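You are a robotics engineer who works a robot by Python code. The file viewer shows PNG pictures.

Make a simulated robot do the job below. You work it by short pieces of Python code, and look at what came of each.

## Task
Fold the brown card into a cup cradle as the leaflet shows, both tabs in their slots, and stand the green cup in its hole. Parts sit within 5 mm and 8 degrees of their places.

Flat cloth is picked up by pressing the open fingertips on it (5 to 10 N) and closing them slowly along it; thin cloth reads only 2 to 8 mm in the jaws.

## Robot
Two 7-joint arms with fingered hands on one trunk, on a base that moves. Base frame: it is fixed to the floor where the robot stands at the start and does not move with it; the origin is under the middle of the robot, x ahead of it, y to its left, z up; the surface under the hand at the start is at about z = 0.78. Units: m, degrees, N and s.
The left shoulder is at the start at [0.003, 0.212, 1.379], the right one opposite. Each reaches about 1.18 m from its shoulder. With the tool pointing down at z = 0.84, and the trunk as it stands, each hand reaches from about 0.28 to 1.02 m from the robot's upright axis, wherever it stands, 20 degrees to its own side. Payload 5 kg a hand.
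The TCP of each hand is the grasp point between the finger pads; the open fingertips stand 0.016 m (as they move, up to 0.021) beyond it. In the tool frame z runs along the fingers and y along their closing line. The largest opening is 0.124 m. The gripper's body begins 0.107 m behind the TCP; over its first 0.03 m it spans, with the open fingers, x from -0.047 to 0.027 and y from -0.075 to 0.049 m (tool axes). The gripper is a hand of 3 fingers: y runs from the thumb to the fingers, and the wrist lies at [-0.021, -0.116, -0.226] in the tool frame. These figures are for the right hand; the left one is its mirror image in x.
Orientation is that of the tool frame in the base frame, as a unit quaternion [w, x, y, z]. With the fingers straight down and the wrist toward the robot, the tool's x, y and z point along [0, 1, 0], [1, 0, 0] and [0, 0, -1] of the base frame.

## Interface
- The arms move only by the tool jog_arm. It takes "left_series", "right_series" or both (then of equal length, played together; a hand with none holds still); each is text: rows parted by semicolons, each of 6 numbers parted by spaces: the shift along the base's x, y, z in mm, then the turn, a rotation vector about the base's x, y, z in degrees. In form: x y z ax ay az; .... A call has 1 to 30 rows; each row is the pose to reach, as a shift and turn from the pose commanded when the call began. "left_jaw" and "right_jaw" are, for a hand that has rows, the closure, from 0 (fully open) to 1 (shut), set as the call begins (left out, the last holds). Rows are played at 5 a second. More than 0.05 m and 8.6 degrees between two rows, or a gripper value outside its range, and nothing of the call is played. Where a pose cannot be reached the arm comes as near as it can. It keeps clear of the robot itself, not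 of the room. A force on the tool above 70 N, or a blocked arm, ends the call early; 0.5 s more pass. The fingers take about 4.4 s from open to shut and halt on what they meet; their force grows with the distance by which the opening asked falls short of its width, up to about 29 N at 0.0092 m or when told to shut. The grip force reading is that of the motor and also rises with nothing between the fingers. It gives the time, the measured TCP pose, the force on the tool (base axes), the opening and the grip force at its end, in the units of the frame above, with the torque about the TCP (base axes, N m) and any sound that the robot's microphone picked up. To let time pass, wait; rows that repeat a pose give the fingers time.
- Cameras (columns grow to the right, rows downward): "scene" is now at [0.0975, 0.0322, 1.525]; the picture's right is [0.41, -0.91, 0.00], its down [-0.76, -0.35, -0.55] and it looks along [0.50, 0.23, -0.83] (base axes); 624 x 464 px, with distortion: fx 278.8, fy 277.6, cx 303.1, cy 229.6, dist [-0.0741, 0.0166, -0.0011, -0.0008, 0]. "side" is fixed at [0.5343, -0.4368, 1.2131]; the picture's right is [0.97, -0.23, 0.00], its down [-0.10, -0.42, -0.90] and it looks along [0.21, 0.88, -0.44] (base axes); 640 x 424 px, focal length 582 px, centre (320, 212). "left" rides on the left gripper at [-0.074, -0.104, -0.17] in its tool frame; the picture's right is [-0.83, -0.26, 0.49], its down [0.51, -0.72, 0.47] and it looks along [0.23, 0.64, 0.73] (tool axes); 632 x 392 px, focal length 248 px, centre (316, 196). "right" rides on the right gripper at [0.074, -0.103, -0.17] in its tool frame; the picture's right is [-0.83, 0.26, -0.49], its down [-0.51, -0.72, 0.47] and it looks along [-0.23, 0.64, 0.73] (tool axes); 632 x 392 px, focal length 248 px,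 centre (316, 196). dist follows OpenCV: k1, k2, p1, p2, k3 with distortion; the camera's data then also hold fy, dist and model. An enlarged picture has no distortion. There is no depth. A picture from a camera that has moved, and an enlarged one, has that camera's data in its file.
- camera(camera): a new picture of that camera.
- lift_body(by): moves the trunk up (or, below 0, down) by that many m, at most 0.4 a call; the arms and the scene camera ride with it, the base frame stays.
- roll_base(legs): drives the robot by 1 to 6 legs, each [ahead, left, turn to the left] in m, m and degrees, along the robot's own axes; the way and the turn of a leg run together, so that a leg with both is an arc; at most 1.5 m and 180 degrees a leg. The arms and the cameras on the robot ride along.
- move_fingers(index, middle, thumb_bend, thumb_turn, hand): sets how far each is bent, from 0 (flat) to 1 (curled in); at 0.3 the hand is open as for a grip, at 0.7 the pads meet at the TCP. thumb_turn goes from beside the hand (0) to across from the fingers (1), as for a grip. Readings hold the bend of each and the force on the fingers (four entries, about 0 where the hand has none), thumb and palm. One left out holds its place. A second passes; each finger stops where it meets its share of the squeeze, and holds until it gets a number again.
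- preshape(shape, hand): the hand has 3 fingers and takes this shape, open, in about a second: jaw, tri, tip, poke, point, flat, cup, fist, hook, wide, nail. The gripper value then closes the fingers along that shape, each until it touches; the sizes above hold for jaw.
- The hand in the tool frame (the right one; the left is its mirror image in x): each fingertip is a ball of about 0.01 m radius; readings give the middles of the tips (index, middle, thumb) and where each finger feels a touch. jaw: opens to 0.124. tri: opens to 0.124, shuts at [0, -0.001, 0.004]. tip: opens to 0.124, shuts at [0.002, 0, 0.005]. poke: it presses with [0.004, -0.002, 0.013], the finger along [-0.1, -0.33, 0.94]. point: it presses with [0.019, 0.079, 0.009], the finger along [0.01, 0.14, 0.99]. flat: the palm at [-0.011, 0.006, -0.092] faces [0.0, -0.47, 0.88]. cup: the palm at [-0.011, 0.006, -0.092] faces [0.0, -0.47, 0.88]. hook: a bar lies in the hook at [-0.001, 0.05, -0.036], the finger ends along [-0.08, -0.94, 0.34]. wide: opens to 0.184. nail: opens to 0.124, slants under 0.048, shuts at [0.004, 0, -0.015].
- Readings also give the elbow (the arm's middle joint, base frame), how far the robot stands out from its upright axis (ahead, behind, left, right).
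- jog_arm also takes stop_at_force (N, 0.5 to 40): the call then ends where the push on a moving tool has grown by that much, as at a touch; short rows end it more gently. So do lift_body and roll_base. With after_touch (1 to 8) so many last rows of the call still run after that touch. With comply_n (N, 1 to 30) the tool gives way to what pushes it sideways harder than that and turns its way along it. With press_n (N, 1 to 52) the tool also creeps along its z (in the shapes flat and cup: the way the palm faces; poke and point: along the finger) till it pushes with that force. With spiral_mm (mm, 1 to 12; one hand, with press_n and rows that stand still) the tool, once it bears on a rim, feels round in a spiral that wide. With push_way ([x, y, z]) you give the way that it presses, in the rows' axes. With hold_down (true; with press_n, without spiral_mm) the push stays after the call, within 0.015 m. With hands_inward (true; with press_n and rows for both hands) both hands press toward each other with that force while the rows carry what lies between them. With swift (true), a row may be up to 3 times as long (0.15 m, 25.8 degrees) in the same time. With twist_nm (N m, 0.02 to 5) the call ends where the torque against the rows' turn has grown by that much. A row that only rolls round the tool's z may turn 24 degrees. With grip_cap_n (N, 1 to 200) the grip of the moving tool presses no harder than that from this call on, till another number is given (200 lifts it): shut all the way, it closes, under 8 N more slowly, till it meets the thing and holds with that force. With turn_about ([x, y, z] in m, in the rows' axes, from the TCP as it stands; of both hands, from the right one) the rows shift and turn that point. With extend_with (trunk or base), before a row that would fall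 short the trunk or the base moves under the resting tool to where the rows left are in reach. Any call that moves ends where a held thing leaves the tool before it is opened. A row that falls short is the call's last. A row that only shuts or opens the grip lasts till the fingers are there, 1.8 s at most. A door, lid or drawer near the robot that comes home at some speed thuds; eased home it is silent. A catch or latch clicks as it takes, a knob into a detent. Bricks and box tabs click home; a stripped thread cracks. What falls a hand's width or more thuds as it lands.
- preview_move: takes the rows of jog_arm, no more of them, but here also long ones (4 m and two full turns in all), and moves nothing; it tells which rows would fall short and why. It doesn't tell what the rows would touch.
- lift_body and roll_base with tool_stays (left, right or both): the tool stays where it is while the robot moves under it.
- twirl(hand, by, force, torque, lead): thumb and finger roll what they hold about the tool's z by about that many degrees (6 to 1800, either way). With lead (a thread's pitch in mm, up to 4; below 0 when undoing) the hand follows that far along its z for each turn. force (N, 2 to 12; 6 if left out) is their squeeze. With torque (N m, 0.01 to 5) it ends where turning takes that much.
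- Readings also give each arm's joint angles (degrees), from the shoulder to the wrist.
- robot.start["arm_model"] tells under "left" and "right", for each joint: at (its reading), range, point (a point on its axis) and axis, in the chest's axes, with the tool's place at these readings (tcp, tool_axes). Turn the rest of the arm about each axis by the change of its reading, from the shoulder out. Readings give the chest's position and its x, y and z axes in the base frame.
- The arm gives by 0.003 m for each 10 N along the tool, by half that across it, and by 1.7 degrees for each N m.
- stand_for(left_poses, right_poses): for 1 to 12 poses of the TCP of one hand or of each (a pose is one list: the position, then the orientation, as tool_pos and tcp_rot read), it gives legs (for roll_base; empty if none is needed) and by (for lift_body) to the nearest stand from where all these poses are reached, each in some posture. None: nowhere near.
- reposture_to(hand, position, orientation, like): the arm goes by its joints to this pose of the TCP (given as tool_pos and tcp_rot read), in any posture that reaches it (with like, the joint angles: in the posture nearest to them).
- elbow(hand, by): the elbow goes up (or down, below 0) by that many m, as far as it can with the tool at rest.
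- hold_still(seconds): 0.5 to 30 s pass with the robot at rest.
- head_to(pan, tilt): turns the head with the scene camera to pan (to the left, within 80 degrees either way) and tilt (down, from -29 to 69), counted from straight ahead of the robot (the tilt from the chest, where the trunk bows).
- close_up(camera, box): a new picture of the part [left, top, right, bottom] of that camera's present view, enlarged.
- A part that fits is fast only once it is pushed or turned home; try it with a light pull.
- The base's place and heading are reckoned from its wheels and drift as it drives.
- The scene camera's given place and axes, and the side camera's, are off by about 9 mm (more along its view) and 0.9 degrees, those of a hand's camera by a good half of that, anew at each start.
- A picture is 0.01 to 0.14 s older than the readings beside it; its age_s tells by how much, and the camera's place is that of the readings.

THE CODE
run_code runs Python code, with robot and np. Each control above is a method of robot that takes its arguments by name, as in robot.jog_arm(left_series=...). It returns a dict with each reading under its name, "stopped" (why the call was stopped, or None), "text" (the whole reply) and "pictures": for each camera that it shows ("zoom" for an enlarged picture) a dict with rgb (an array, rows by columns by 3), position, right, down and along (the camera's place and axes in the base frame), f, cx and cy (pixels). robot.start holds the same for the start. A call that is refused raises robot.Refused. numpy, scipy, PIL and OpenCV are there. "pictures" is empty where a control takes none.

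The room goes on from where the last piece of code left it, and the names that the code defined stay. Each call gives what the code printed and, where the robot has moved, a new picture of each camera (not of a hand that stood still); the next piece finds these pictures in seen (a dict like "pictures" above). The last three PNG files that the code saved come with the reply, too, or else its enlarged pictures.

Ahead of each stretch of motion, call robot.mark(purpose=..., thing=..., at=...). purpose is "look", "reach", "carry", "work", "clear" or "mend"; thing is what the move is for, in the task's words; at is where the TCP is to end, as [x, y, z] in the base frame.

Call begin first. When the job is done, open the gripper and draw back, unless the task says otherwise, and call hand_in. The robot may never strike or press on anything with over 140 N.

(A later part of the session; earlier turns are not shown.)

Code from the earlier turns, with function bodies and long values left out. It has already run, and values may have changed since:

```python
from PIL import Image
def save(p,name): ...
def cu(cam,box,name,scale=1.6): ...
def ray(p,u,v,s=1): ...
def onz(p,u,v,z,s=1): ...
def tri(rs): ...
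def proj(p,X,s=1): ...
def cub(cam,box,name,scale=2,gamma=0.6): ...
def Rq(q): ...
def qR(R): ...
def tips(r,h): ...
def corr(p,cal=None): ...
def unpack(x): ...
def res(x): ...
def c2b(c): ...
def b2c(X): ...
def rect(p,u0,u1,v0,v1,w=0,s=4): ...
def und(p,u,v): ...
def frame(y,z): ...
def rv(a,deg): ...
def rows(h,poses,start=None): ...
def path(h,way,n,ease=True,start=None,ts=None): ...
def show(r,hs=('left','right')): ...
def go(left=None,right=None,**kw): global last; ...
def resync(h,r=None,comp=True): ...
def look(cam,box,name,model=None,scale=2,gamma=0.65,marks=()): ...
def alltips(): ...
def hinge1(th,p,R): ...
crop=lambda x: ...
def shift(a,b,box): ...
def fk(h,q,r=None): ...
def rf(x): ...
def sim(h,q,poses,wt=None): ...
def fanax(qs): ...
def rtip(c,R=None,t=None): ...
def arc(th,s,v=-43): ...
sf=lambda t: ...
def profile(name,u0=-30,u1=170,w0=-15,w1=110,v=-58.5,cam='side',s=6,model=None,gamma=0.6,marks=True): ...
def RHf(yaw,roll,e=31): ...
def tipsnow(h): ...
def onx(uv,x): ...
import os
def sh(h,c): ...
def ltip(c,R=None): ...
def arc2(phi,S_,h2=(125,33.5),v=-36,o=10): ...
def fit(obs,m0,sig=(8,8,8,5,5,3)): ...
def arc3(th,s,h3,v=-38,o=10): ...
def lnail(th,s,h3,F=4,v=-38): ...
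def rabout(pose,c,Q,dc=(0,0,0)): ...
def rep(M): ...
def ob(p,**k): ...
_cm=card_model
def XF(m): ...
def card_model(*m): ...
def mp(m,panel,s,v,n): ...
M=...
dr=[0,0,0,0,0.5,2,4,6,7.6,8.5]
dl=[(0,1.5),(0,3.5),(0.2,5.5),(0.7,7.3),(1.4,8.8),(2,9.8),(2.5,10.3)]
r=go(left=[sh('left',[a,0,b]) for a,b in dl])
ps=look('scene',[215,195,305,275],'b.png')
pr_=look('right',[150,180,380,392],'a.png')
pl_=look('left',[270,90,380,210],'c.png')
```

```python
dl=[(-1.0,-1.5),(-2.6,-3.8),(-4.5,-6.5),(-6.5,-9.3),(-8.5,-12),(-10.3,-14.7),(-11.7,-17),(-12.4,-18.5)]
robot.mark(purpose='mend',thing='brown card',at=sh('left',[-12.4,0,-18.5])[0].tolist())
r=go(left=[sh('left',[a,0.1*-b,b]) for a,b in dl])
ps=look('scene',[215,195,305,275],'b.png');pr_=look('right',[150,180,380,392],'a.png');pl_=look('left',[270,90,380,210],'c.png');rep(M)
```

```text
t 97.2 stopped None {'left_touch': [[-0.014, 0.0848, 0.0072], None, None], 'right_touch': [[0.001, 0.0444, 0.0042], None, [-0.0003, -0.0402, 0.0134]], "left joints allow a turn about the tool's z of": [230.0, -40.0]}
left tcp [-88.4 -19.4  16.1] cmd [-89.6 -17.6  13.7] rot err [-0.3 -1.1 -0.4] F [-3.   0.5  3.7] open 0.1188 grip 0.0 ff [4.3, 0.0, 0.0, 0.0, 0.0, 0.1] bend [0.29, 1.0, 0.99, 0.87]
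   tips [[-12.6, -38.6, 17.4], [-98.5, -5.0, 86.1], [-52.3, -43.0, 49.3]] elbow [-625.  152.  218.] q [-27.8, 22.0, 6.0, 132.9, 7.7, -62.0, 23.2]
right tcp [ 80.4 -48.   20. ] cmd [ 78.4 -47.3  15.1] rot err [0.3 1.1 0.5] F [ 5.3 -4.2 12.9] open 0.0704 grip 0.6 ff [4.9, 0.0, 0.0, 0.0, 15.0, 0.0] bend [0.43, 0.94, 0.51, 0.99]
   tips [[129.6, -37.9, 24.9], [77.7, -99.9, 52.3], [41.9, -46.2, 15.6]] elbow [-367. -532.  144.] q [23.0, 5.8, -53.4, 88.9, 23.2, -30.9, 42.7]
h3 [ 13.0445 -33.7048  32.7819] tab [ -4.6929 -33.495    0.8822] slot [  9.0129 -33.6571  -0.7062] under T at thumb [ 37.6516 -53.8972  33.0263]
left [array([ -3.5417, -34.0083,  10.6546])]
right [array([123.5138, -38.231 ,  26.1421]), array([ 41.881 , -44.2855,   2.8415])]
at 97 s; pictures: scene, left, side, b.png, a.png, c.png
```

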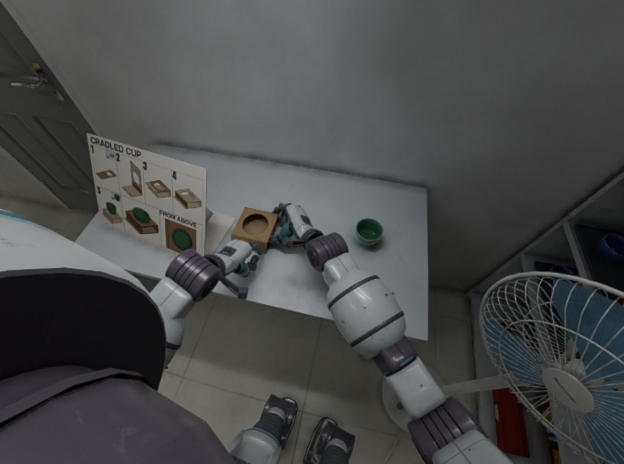

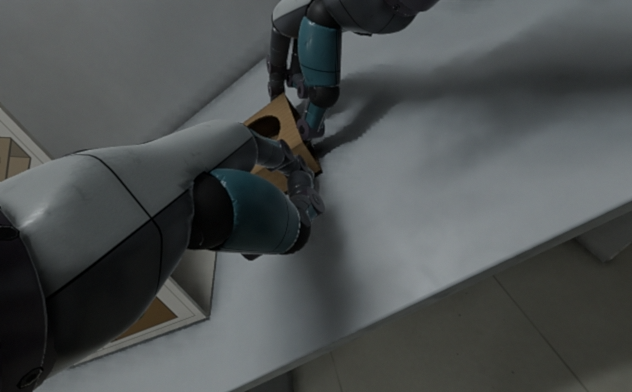

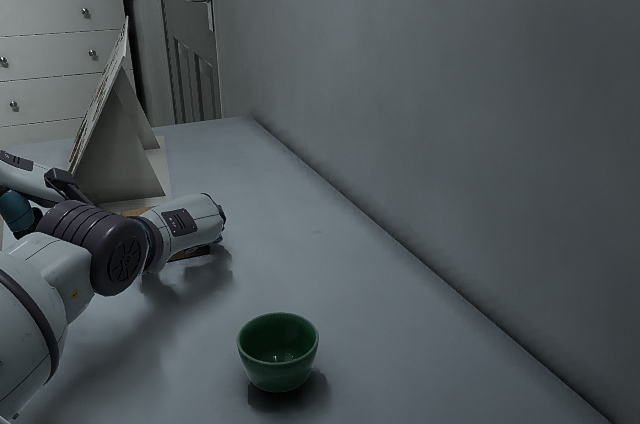

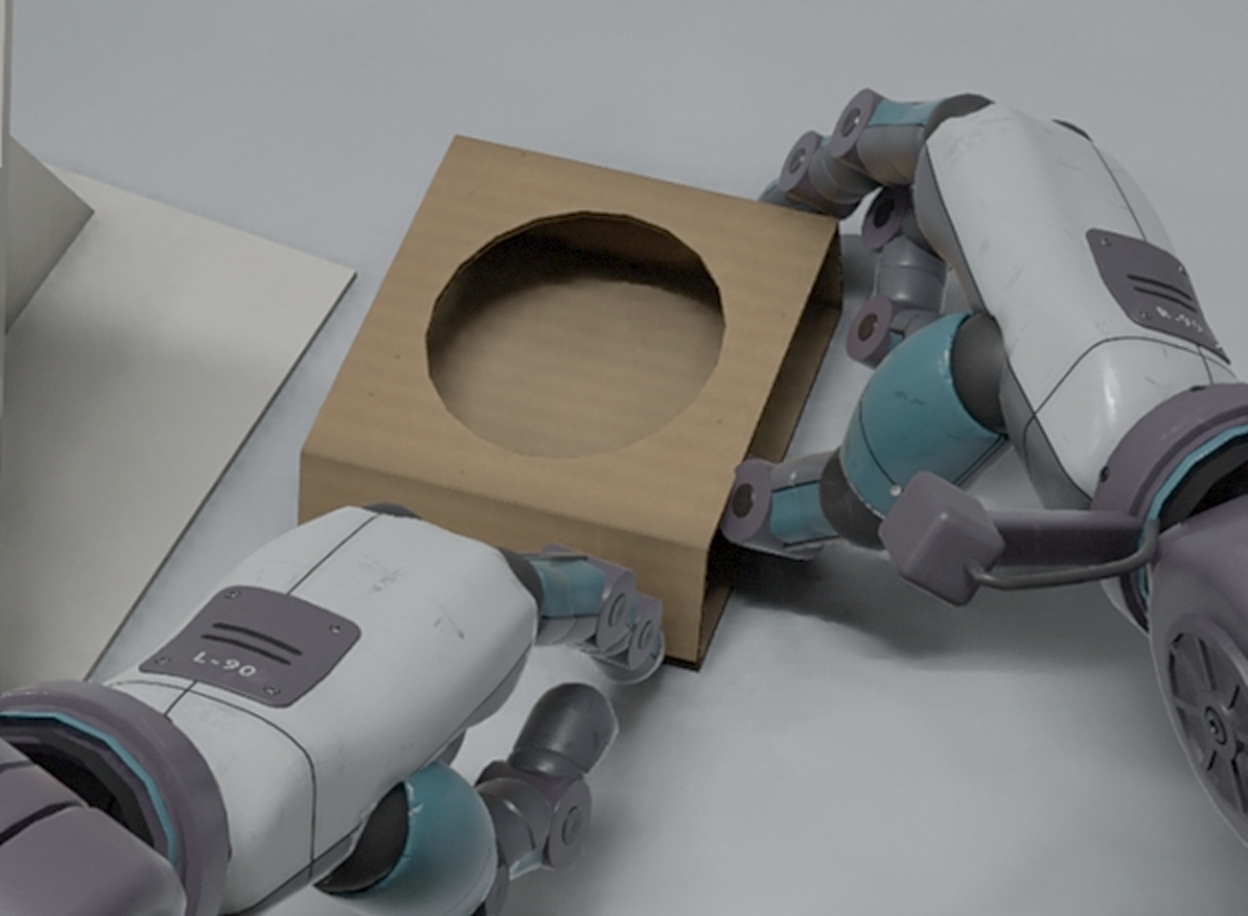

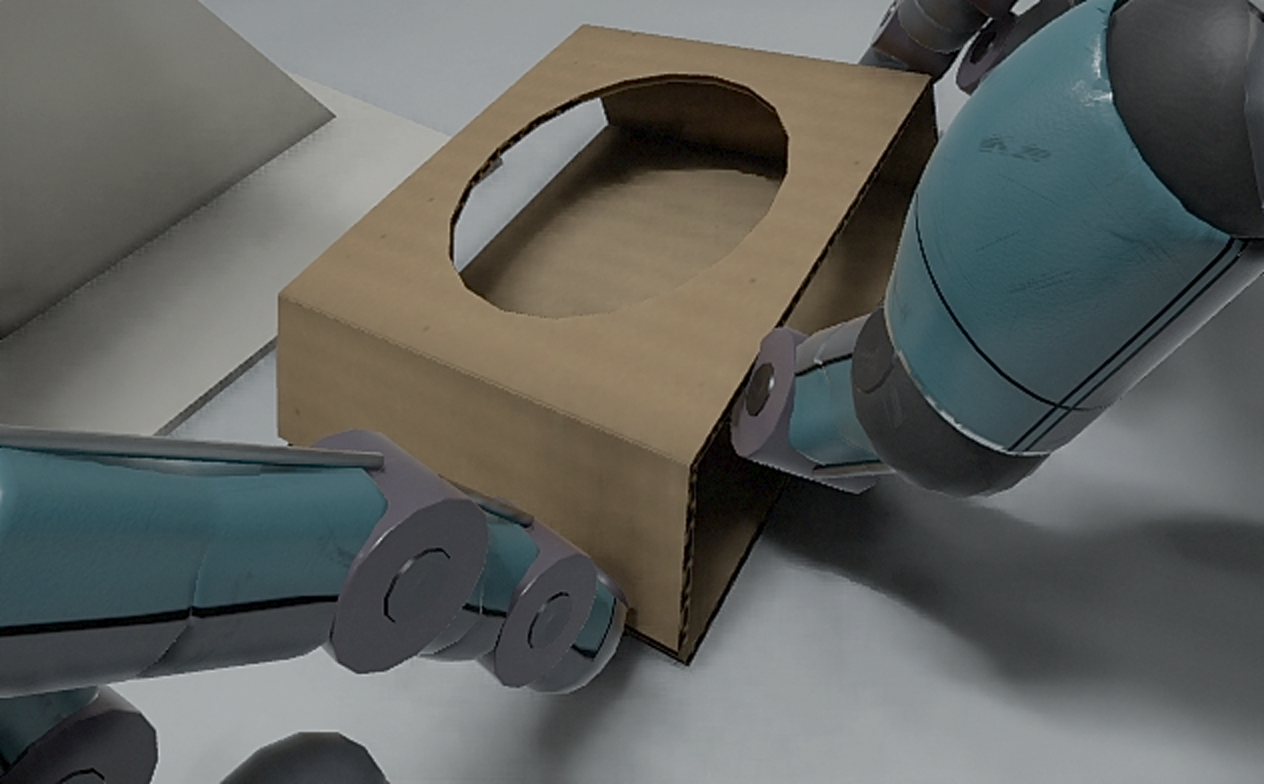

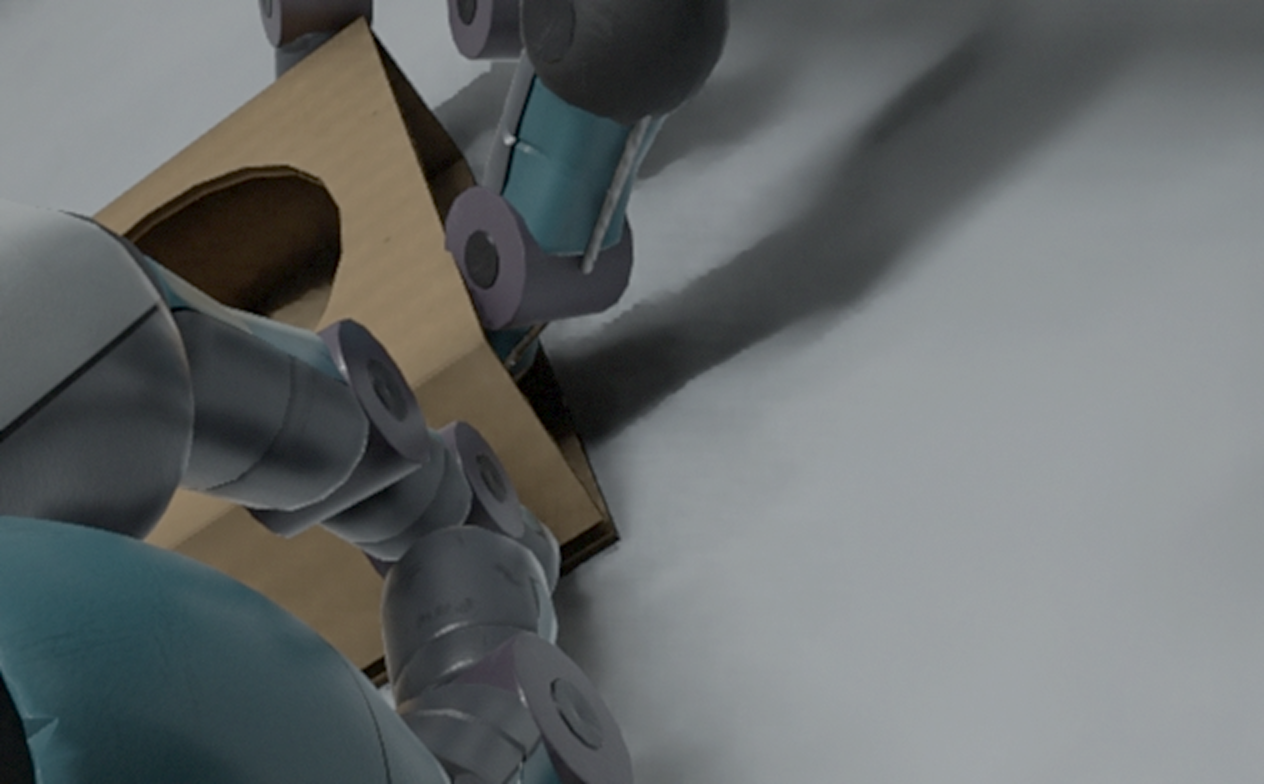

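```python
M=fit(ob(ps,sR=(695,660),h2L=(456,134),h2R=(838,218),h3L=(302,451),h3R=(706,546),bR=(697,668),h1R=(841,308))+ob(pr_,h2L=(583,24),h2R=(928,74),bR=(688,662),h3L=(279,295),h3R=(689,466),sR=(678,654),sL=(278,436),h1L=(609,125))+ob(pl_,sR=(604,520),h2R=(363,16),bR=(618,535),h3R=(484,339),h1R=(462,158)),np.r_[M[:6],0],(12,12,12,5,5,3,0.3));rep(M)
print('inner corner',mp(M,3,36.5,-38,1.5),'edge',mp(M,0,0,-38,1.5))
look('right',[245,325,305,375],'a.png',gamma=0.5);look('left',[295,150,335,190],'b.png',gamma=0.5);look('left',[260,170,300,210],'c.png',gamma=0.5);
```

```text
[ 80.6 100.6  57.2  -3.2   4.4  -1.2  -0.3] [-1.   0.4  0.1 -0.1  0.5 -0.2  0.4 -0.1  1.1  0.2  1.4  0.  -0.2 -0.7  0.7  0.8 -0.5  1.1 -0.7 -1.8 -0.5 -0.1 -0.  -0.  -0.4 -0.6 -1.  -0.8 -0.3 -1.3 -0.5
  0.  -0.9  0.2 -0.9 -0.7 -1.3  0.9  0.2  0.2 -0.8]
h3 [ 15.568  -34.0306  30.6794] tab [ -3.7343 -33.6212  -0.2965] slot [  9.6422 -33.9049  -1.5747] under T at thumb [ 39.9599 -54.4523  29.5452]
left [array([ -3.5417, -34.0083,  10.6546])]
right [array([123.5138, -38.231 ,  26.1421]), array([ 41.881 , -44.2855,   2.8415])]
inner corner [ -2.4616 -33.6482  -1.0899] edge [ -3.9463 -33.6167  -0.    ]
at 97 s; pictures: a.png, b.png, c.png
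```

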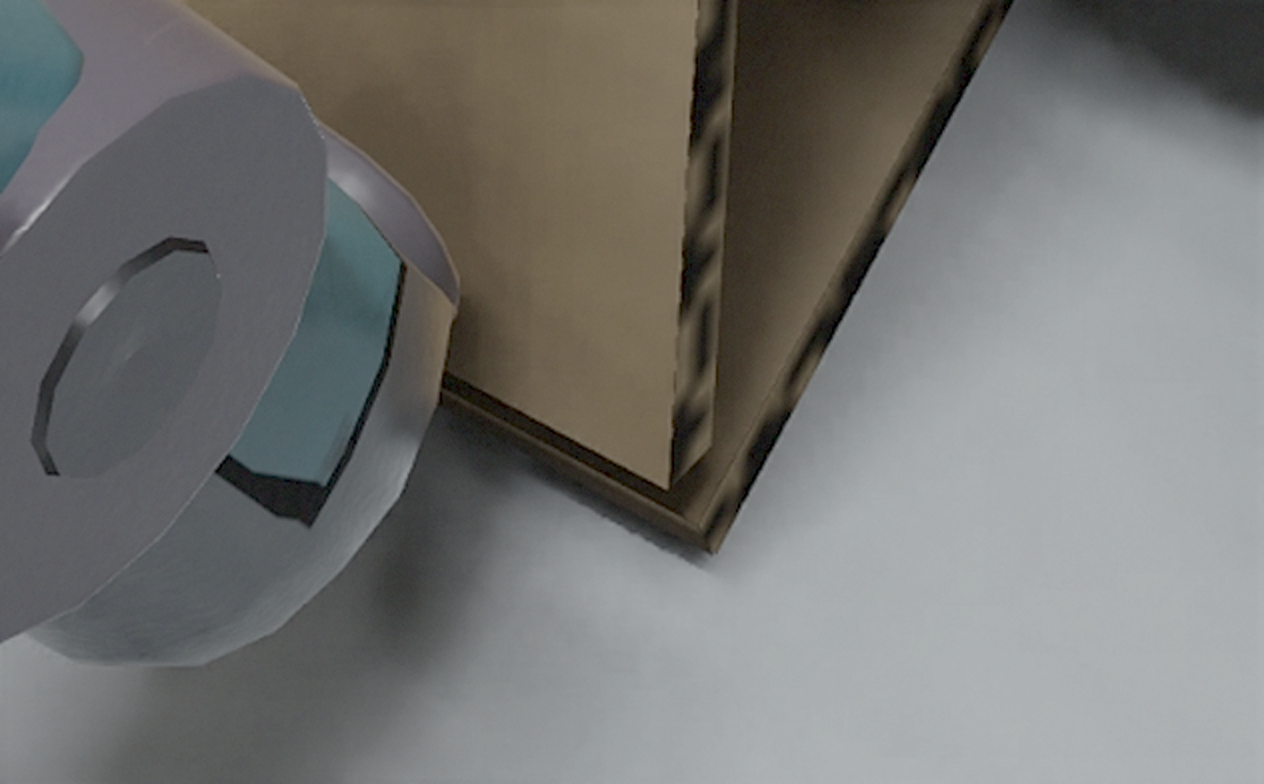

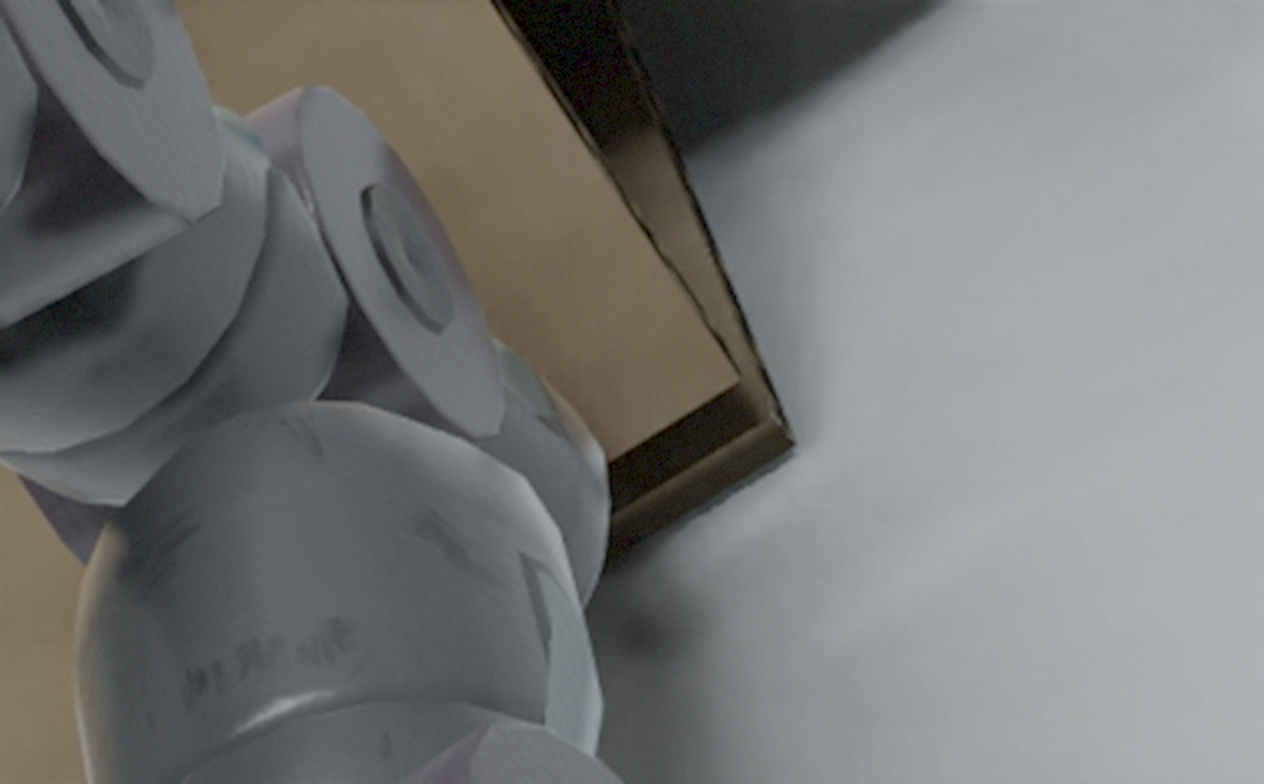

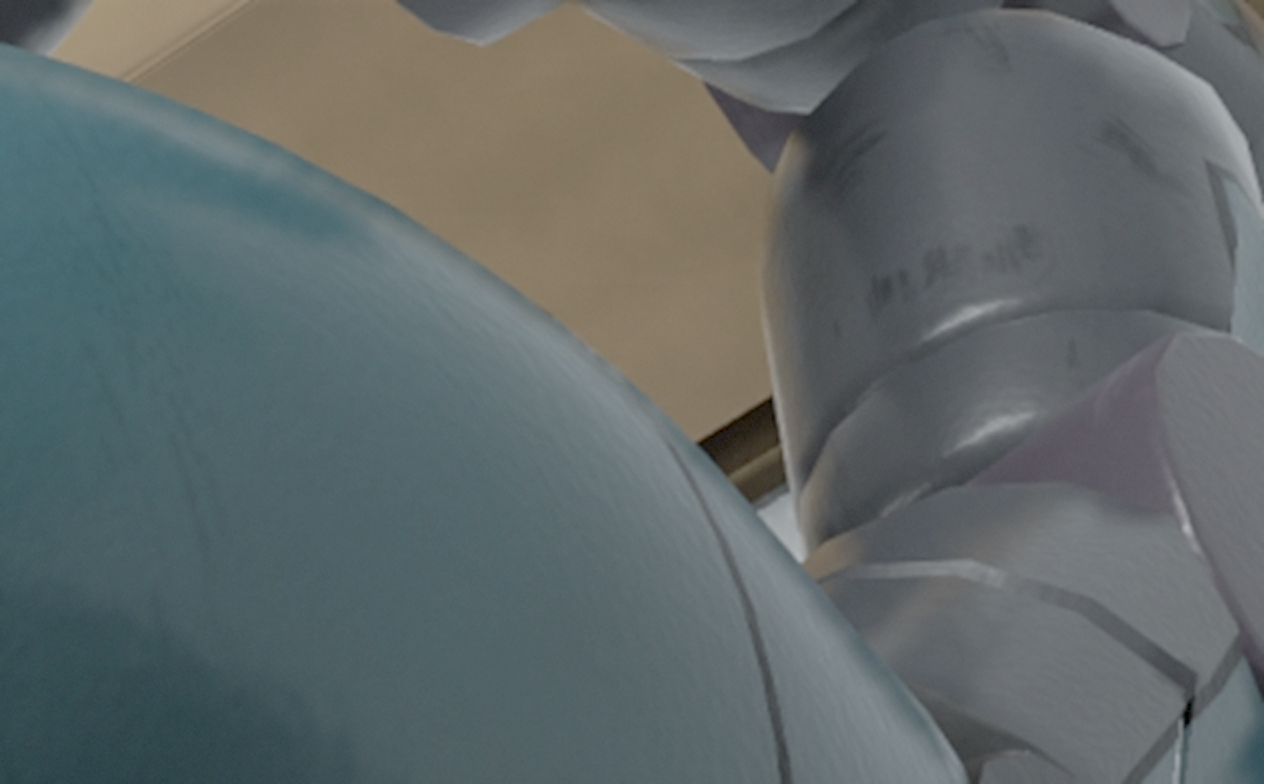

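```python
pa=look('right',[245,325,305,375],'a.png',gamma=0.5);pb=look('left',[295,150,335,190],'b.png',gamma=0.5)
def t2(a,b): X,er=tri([ray(pa,*a,2),ray(pb,*b,2)]);return b2c(X)
sc_=t2((668,488),(741,380));bt=t2((697,527),(776,415));bb=t2((714,552),(794,442))
print(sc_,bt,bb,sc_-bt)
th=np.radians(59);print('tab inner corner rel. to base edge',(sc_-bt)[[0,2]]+3*np.array([-np.cos(th),-np.sin(th)])+3*np.array([np.sin(th),-np.cos(th)]))
os.remove('a.png');os.remove('b.png');Image.new('RGB',(8,8)).save('z.png')
```

```text
[ -3.5797 -53.2236   1.6602] [ -3.4168 -53.3936  -2.13  ] [ -3.23   -53.2079  -4.8732] [-0.1628  0.17    3.7902]
tab inner corner rel. to base edge [ 0.8636 -0.3264]
at 97 s; pictures: z.png
```

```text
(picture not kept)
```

```python
dl=[(0.9,1.2),(2.1,2.7),(3.6,4),(5.2,5),(6.9,5.7),(8.6,6.1),(10,6.3),(11,6.4)]
robot.mark(purpose='work',thing='brown card tabs',at=sh('left',[16,0,0])[0].tolist())
r=go(left=[sh('left',[a,0,b]) for a,b in dl])
ps=look('scene',[215,195,305,275],'b.png');pr_=look('right',[150,180,380,392],'a.png');pl_=look('left',[270,90,380,210],'c.png');rep(M)
```

```text
t 99.6 stopped None {'left_touch': [[-0.0159, 0.089, 0.0026], None, None], 'right_touch': [[0.0013, 0.0432, 0.0037], None, [-0.0002, -0.0411, 0.0152]], "left joints allow a turn about the tool's z of": [240.0, -40.0]}
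left tcp [-80.  -19.3  19.9] cmd [-78.6 -17.6  20.1] rot err [ 0.   0.  -0.2] F [-2.9  0.7 -0.2] open 0.0 grip 0.1 ff [3.5, 0.0, 0.0, 0.0, 0.1, 0.0] bend [0.27, 1.0, 0.99, 0.87]
   tips [[-0.2, -38.8, 19.4], [-88.9, -5.3, 90.1], [-43.2, -42.9, 52.2]] elbow [-608.  152.  207.] q [-25.7, 22.7, 5.8, 132.6, 8.8, -64.9, 23.2]
right tcp [ 79.1 -49.4  20.3] cmd [ 78.4 -47.3  15.1] rot err [0.3 0.9 0.4] F [ 6.  -3.5 11.9] open 0.0697 grip 0.7 ff [4.6, 0.1, 0.0, 0.1, 14.5, 0.0] bend [0.43, 0.94, 0.5, 0.99]
   tips [[128.2, -39.4, 25.4], [76.2, -101.3, 52.5], [40.6, -47.5, 15.7]] elbow [-367. -532.  144.] q [22.9, 5.7, -53.4, 88.9, 23.0, -30.9, 42.6]
h3 [ 15.568  -34.0306  30.6794] tab [ -3.7343 -33.6212  -0.2965] slot [  9.6422 -33.9049  -1.5747] under T at thumb [ 39.9599 -54.4523  29.5452]
left [array([  8.9222, -35.5322,  17.3379])]
right [array([120.8841, -40.0012,  26.9487]), array([ 39.7606, -44.3531,   1.6301])]
at 100 s; pictures: scene, left, side, b.png, a.png, c.png
```

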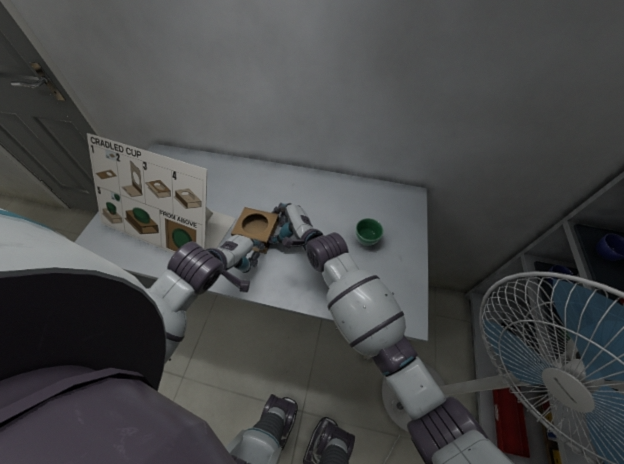

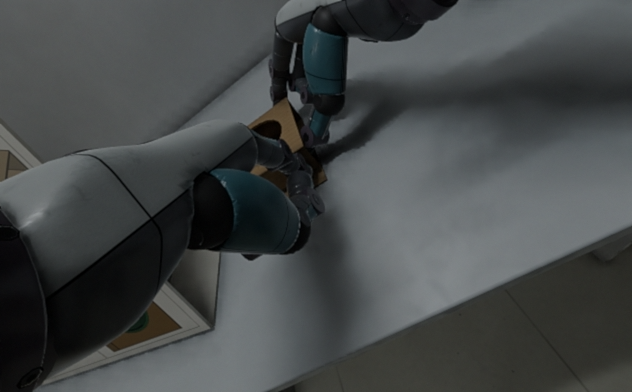

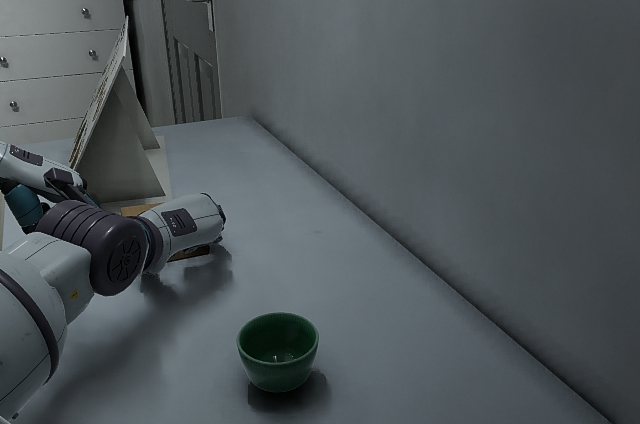

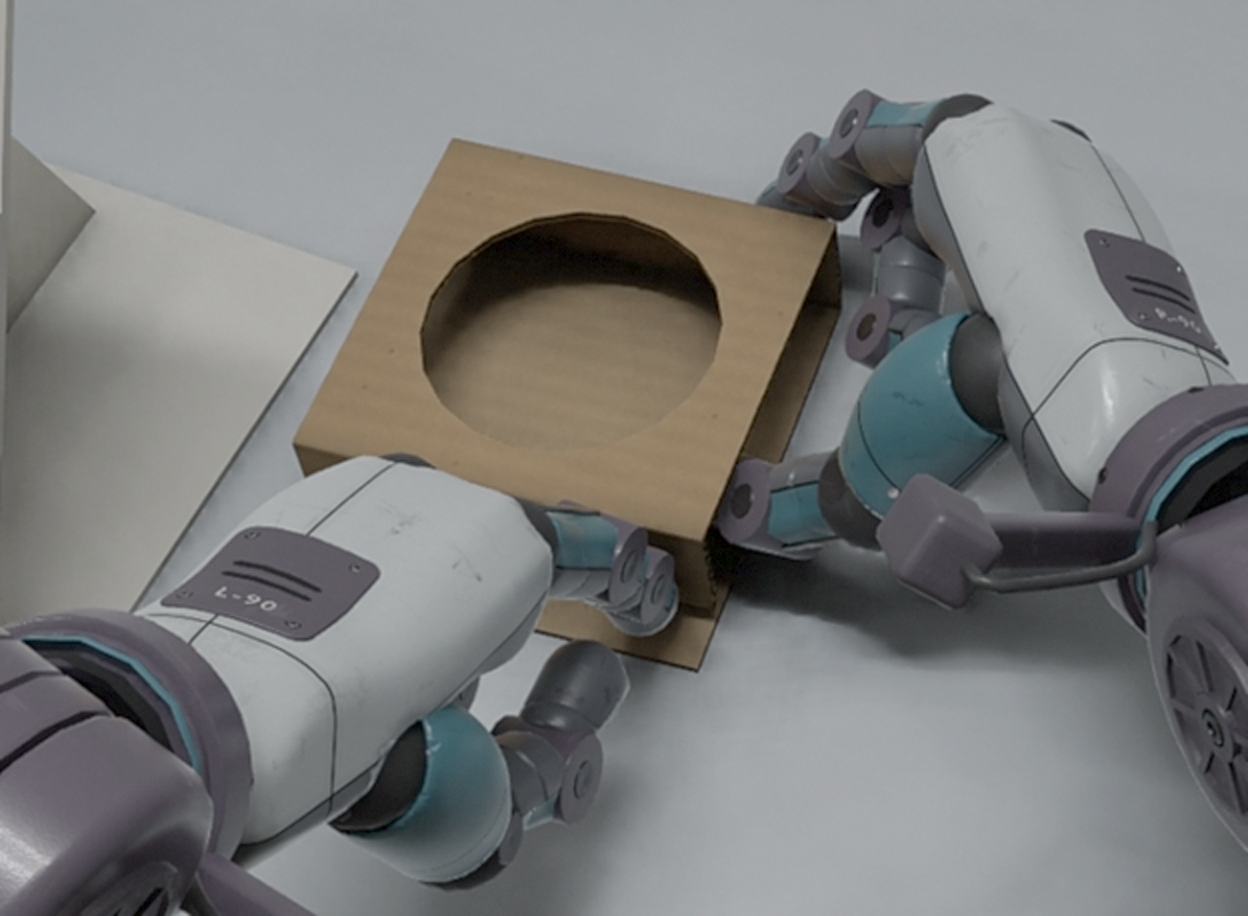

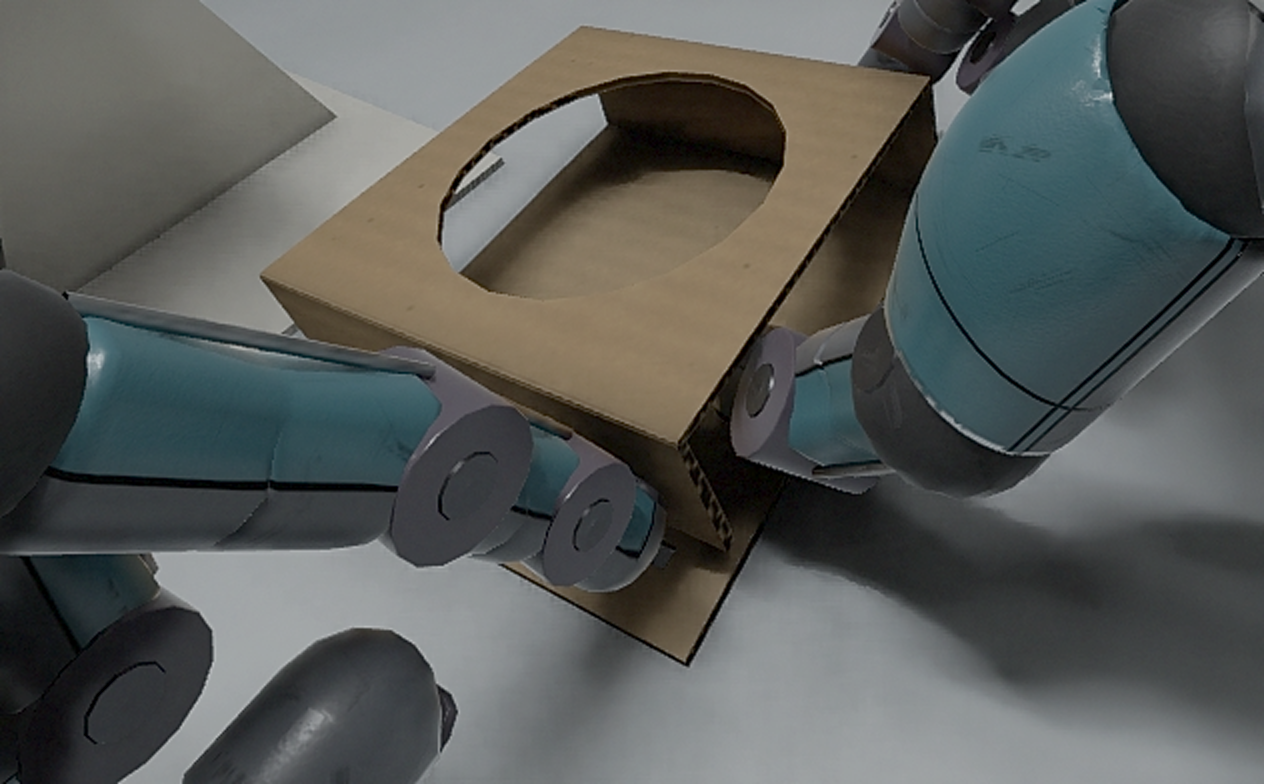

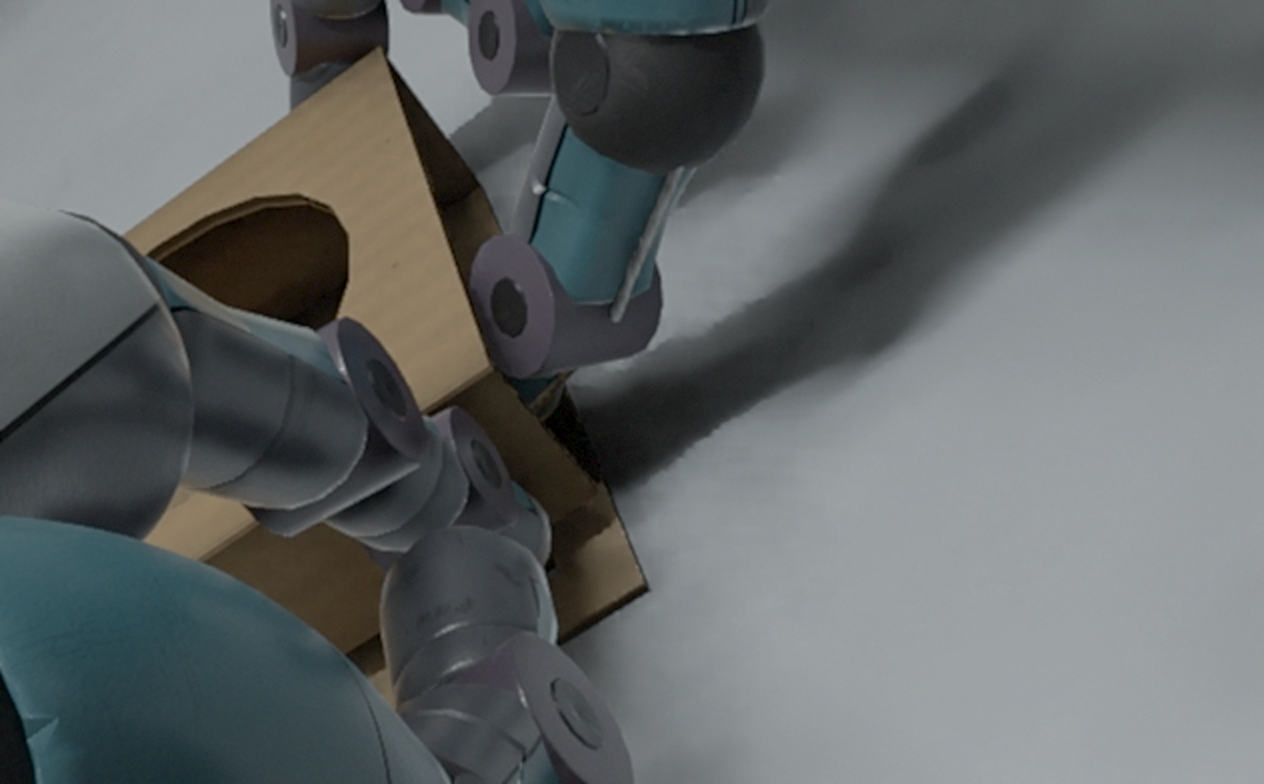

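```python
M=fit(ob(ps,sR=(711,608),h2L=(453,138),h2R=(835,221),h3L=(293,442),h3R=(703,540),bR=(697,668),h1R=(840,308))+ob(pr_,h2L=(581,26),h2R=(928,76),bR=(688,662),h3L=(261,274),h3R=(677,441),sR=(726,551),h1L=(609,124))+ob(pl_,h2R=(381,47),bR=(647,585),h3R=(491,364),h1R=(477,188)),[82,95,90,*M[3:6],0],(12,12,12,5,5,3,0.3));rep(M)
pa=look('right',[245,305,315,375],'a.png',gamma=0.45);pb=look('left',[298,152,343,197],'b.png',gamma=0.45)
```

```text
[82.3 94.6 92.  -3.2  4.5 -1.1 -0.3] [-1.   1.1 -0.7  0.2 -0.1  0.2 -0.1  0.2  0.2 -0.1 -0.3  0.1 -0.4 -0.6  0.5  0.5 -0.6  0.6 -0.9 -1.7 -0.5 -1.   0.4 -0.5  0.1 -1.   0.5 -1.6 -0.1  0.4 -0.4
 -0.5 -1.4  0.8  0.1  1.  -0.7]
h3 [ 14.8211 -33.8826  39.0932] tab [ 13.9195 -33.8655   2.6044] slot [  9.7194 -33.7861  -1.5743] under T at thumb [ 39.1064 -54.2455  36.1146]
left [array([  8.9222, -35.5322,  17.3379])]
right [array([120.8841, -40.0012,  26.9487]), array([ 39.7606, -44.3531,   1.6301])]
at 100 s; pictures: a.png, b.png
```

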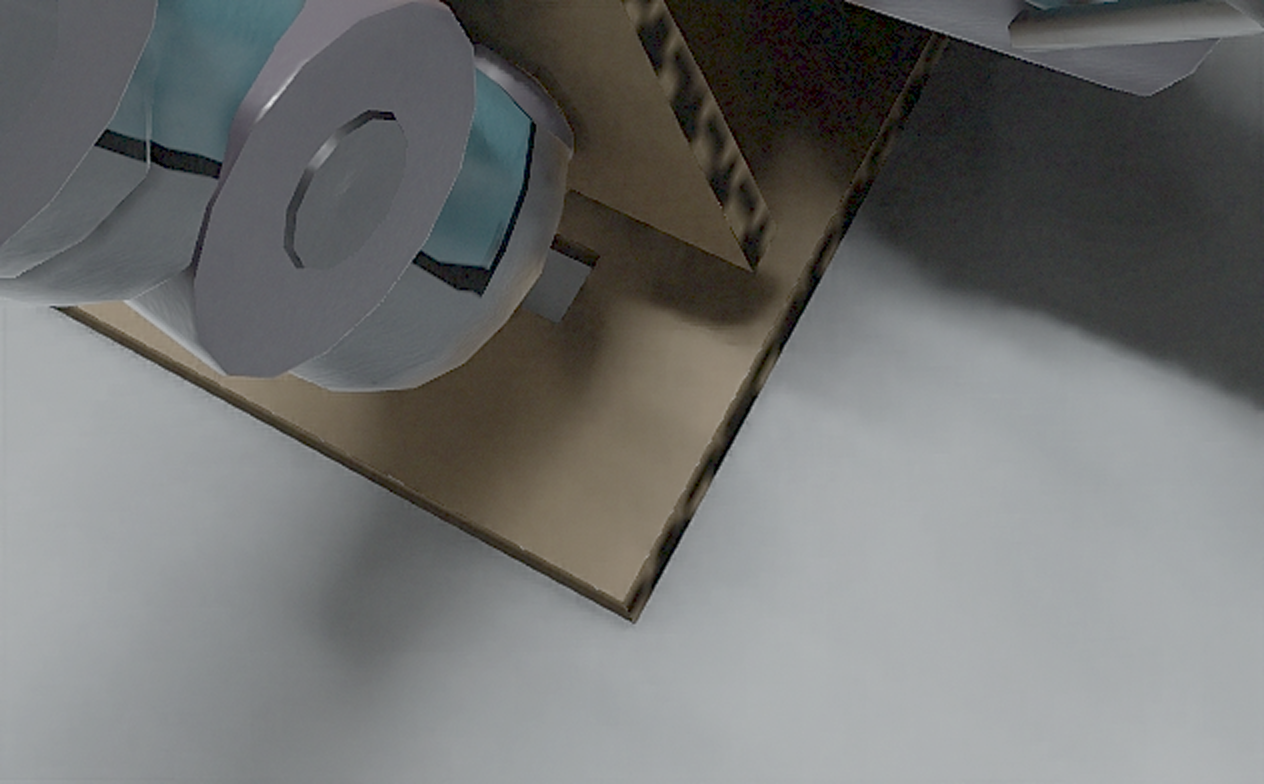

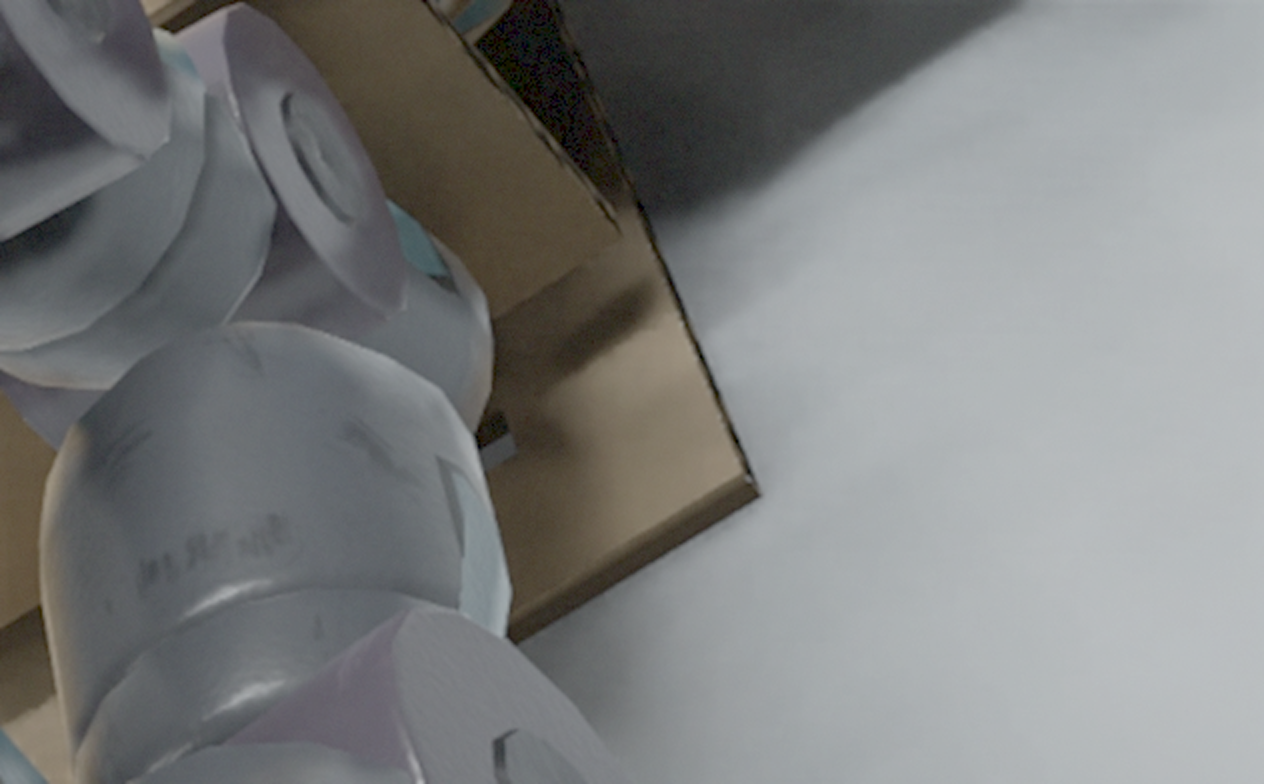

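```python
print(t2((753,272),(620,236))-t2((626,605),(744,472)))
dl=[(-0.9,-0.9),(-1.9,-2),(-2.7,-3),(-3.3,-4),(-3.8,-5),(-4.1,-6.2),(-4.2,-7.6),(-4.2,-8.6)]
r=go(left=[sh('left',[a,0,b]) for a,b in dl]);print([l for l in r['text'].split('\n') if 'sound' in l or 'click' in l or 'heard' in l])
ps=look('scene',[215,195,305,275],'c.png');pa=look('right',[245,305,315,375],'a.png',gamma=0.45);pb=look('left',[295,145,340,190],'b.png',gamma=0.45);rep(M)
```

```text
[17.1537 -0.212   6.3318]
t 101.6 stopped None {'left_touch': [[-0.0152, 0.0874, 0.0069], None, None], 'right_touch': [[0.001, 0.0406, 0.0041], None, [-0.0012, -0.0404, 0.0146]], "left joints allow a turn about the tool's z of": [230.0, -40.0]}
left tcp [-81.7 -18.9  12.3] cmd [-82.8 -17.6  11.5] rot err [-0.1 -0.4 -0.2] F [-2.8  0.1  1.5] open 0.0 grip 0.0 ff [2.8, 0.0, 0.1, 0.0, 0.1, 0.0] bend [0.28, 1.0, 0.99, 0.87]
   tips [[-3.5, -38.0, 13.3], [-91.0, -4.7, 82.4], [-45.1, -42.5, 44.9]] elbow [-616.  150.  210.] q [-26.4, 22.3, 5.7, 131.9, 8.1, -63.3, 23.2]
right tcp [ 78.9 -49.4  20.3] cmd [ 78.4 -47.3  15.1] rot err [0.4 0.8 0.4] F [ 4.1 -3.4 12.7] open 0.0689 grip 0.4 ff [3.4, 0.0, 0.0, 0.1, 14.3, 0.0] bend [0.44, 0.94, 0.51, 0.99]
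   tips [[127.6, -40.1, 25.7], [75.9, -101.3, 52.4], [40.4, -47.5, 15.7]] elbow [-367. -530.  147.] q [22.9, 5.8, -53.4, 88.9, 23.0, -30.8, 42.6]
[]
h3 [ 14.8211 -33.8826  39.0932] tab [ 13.9195 -33.8655   2.6044] slot [  9.7194 -33.7861  -1.5743] under T at thumb [ 39.1064 -54.2455  36.1146]
left [array([  5.7148, -34.4405,   6.0737])]
right [array([118.2434, -40.27  ,  26.0243]), array([ 40.4795, -45.2939,   1.4557])]
at 102 s; pictures: scene, left, side, c.png, a.png, b.png
```

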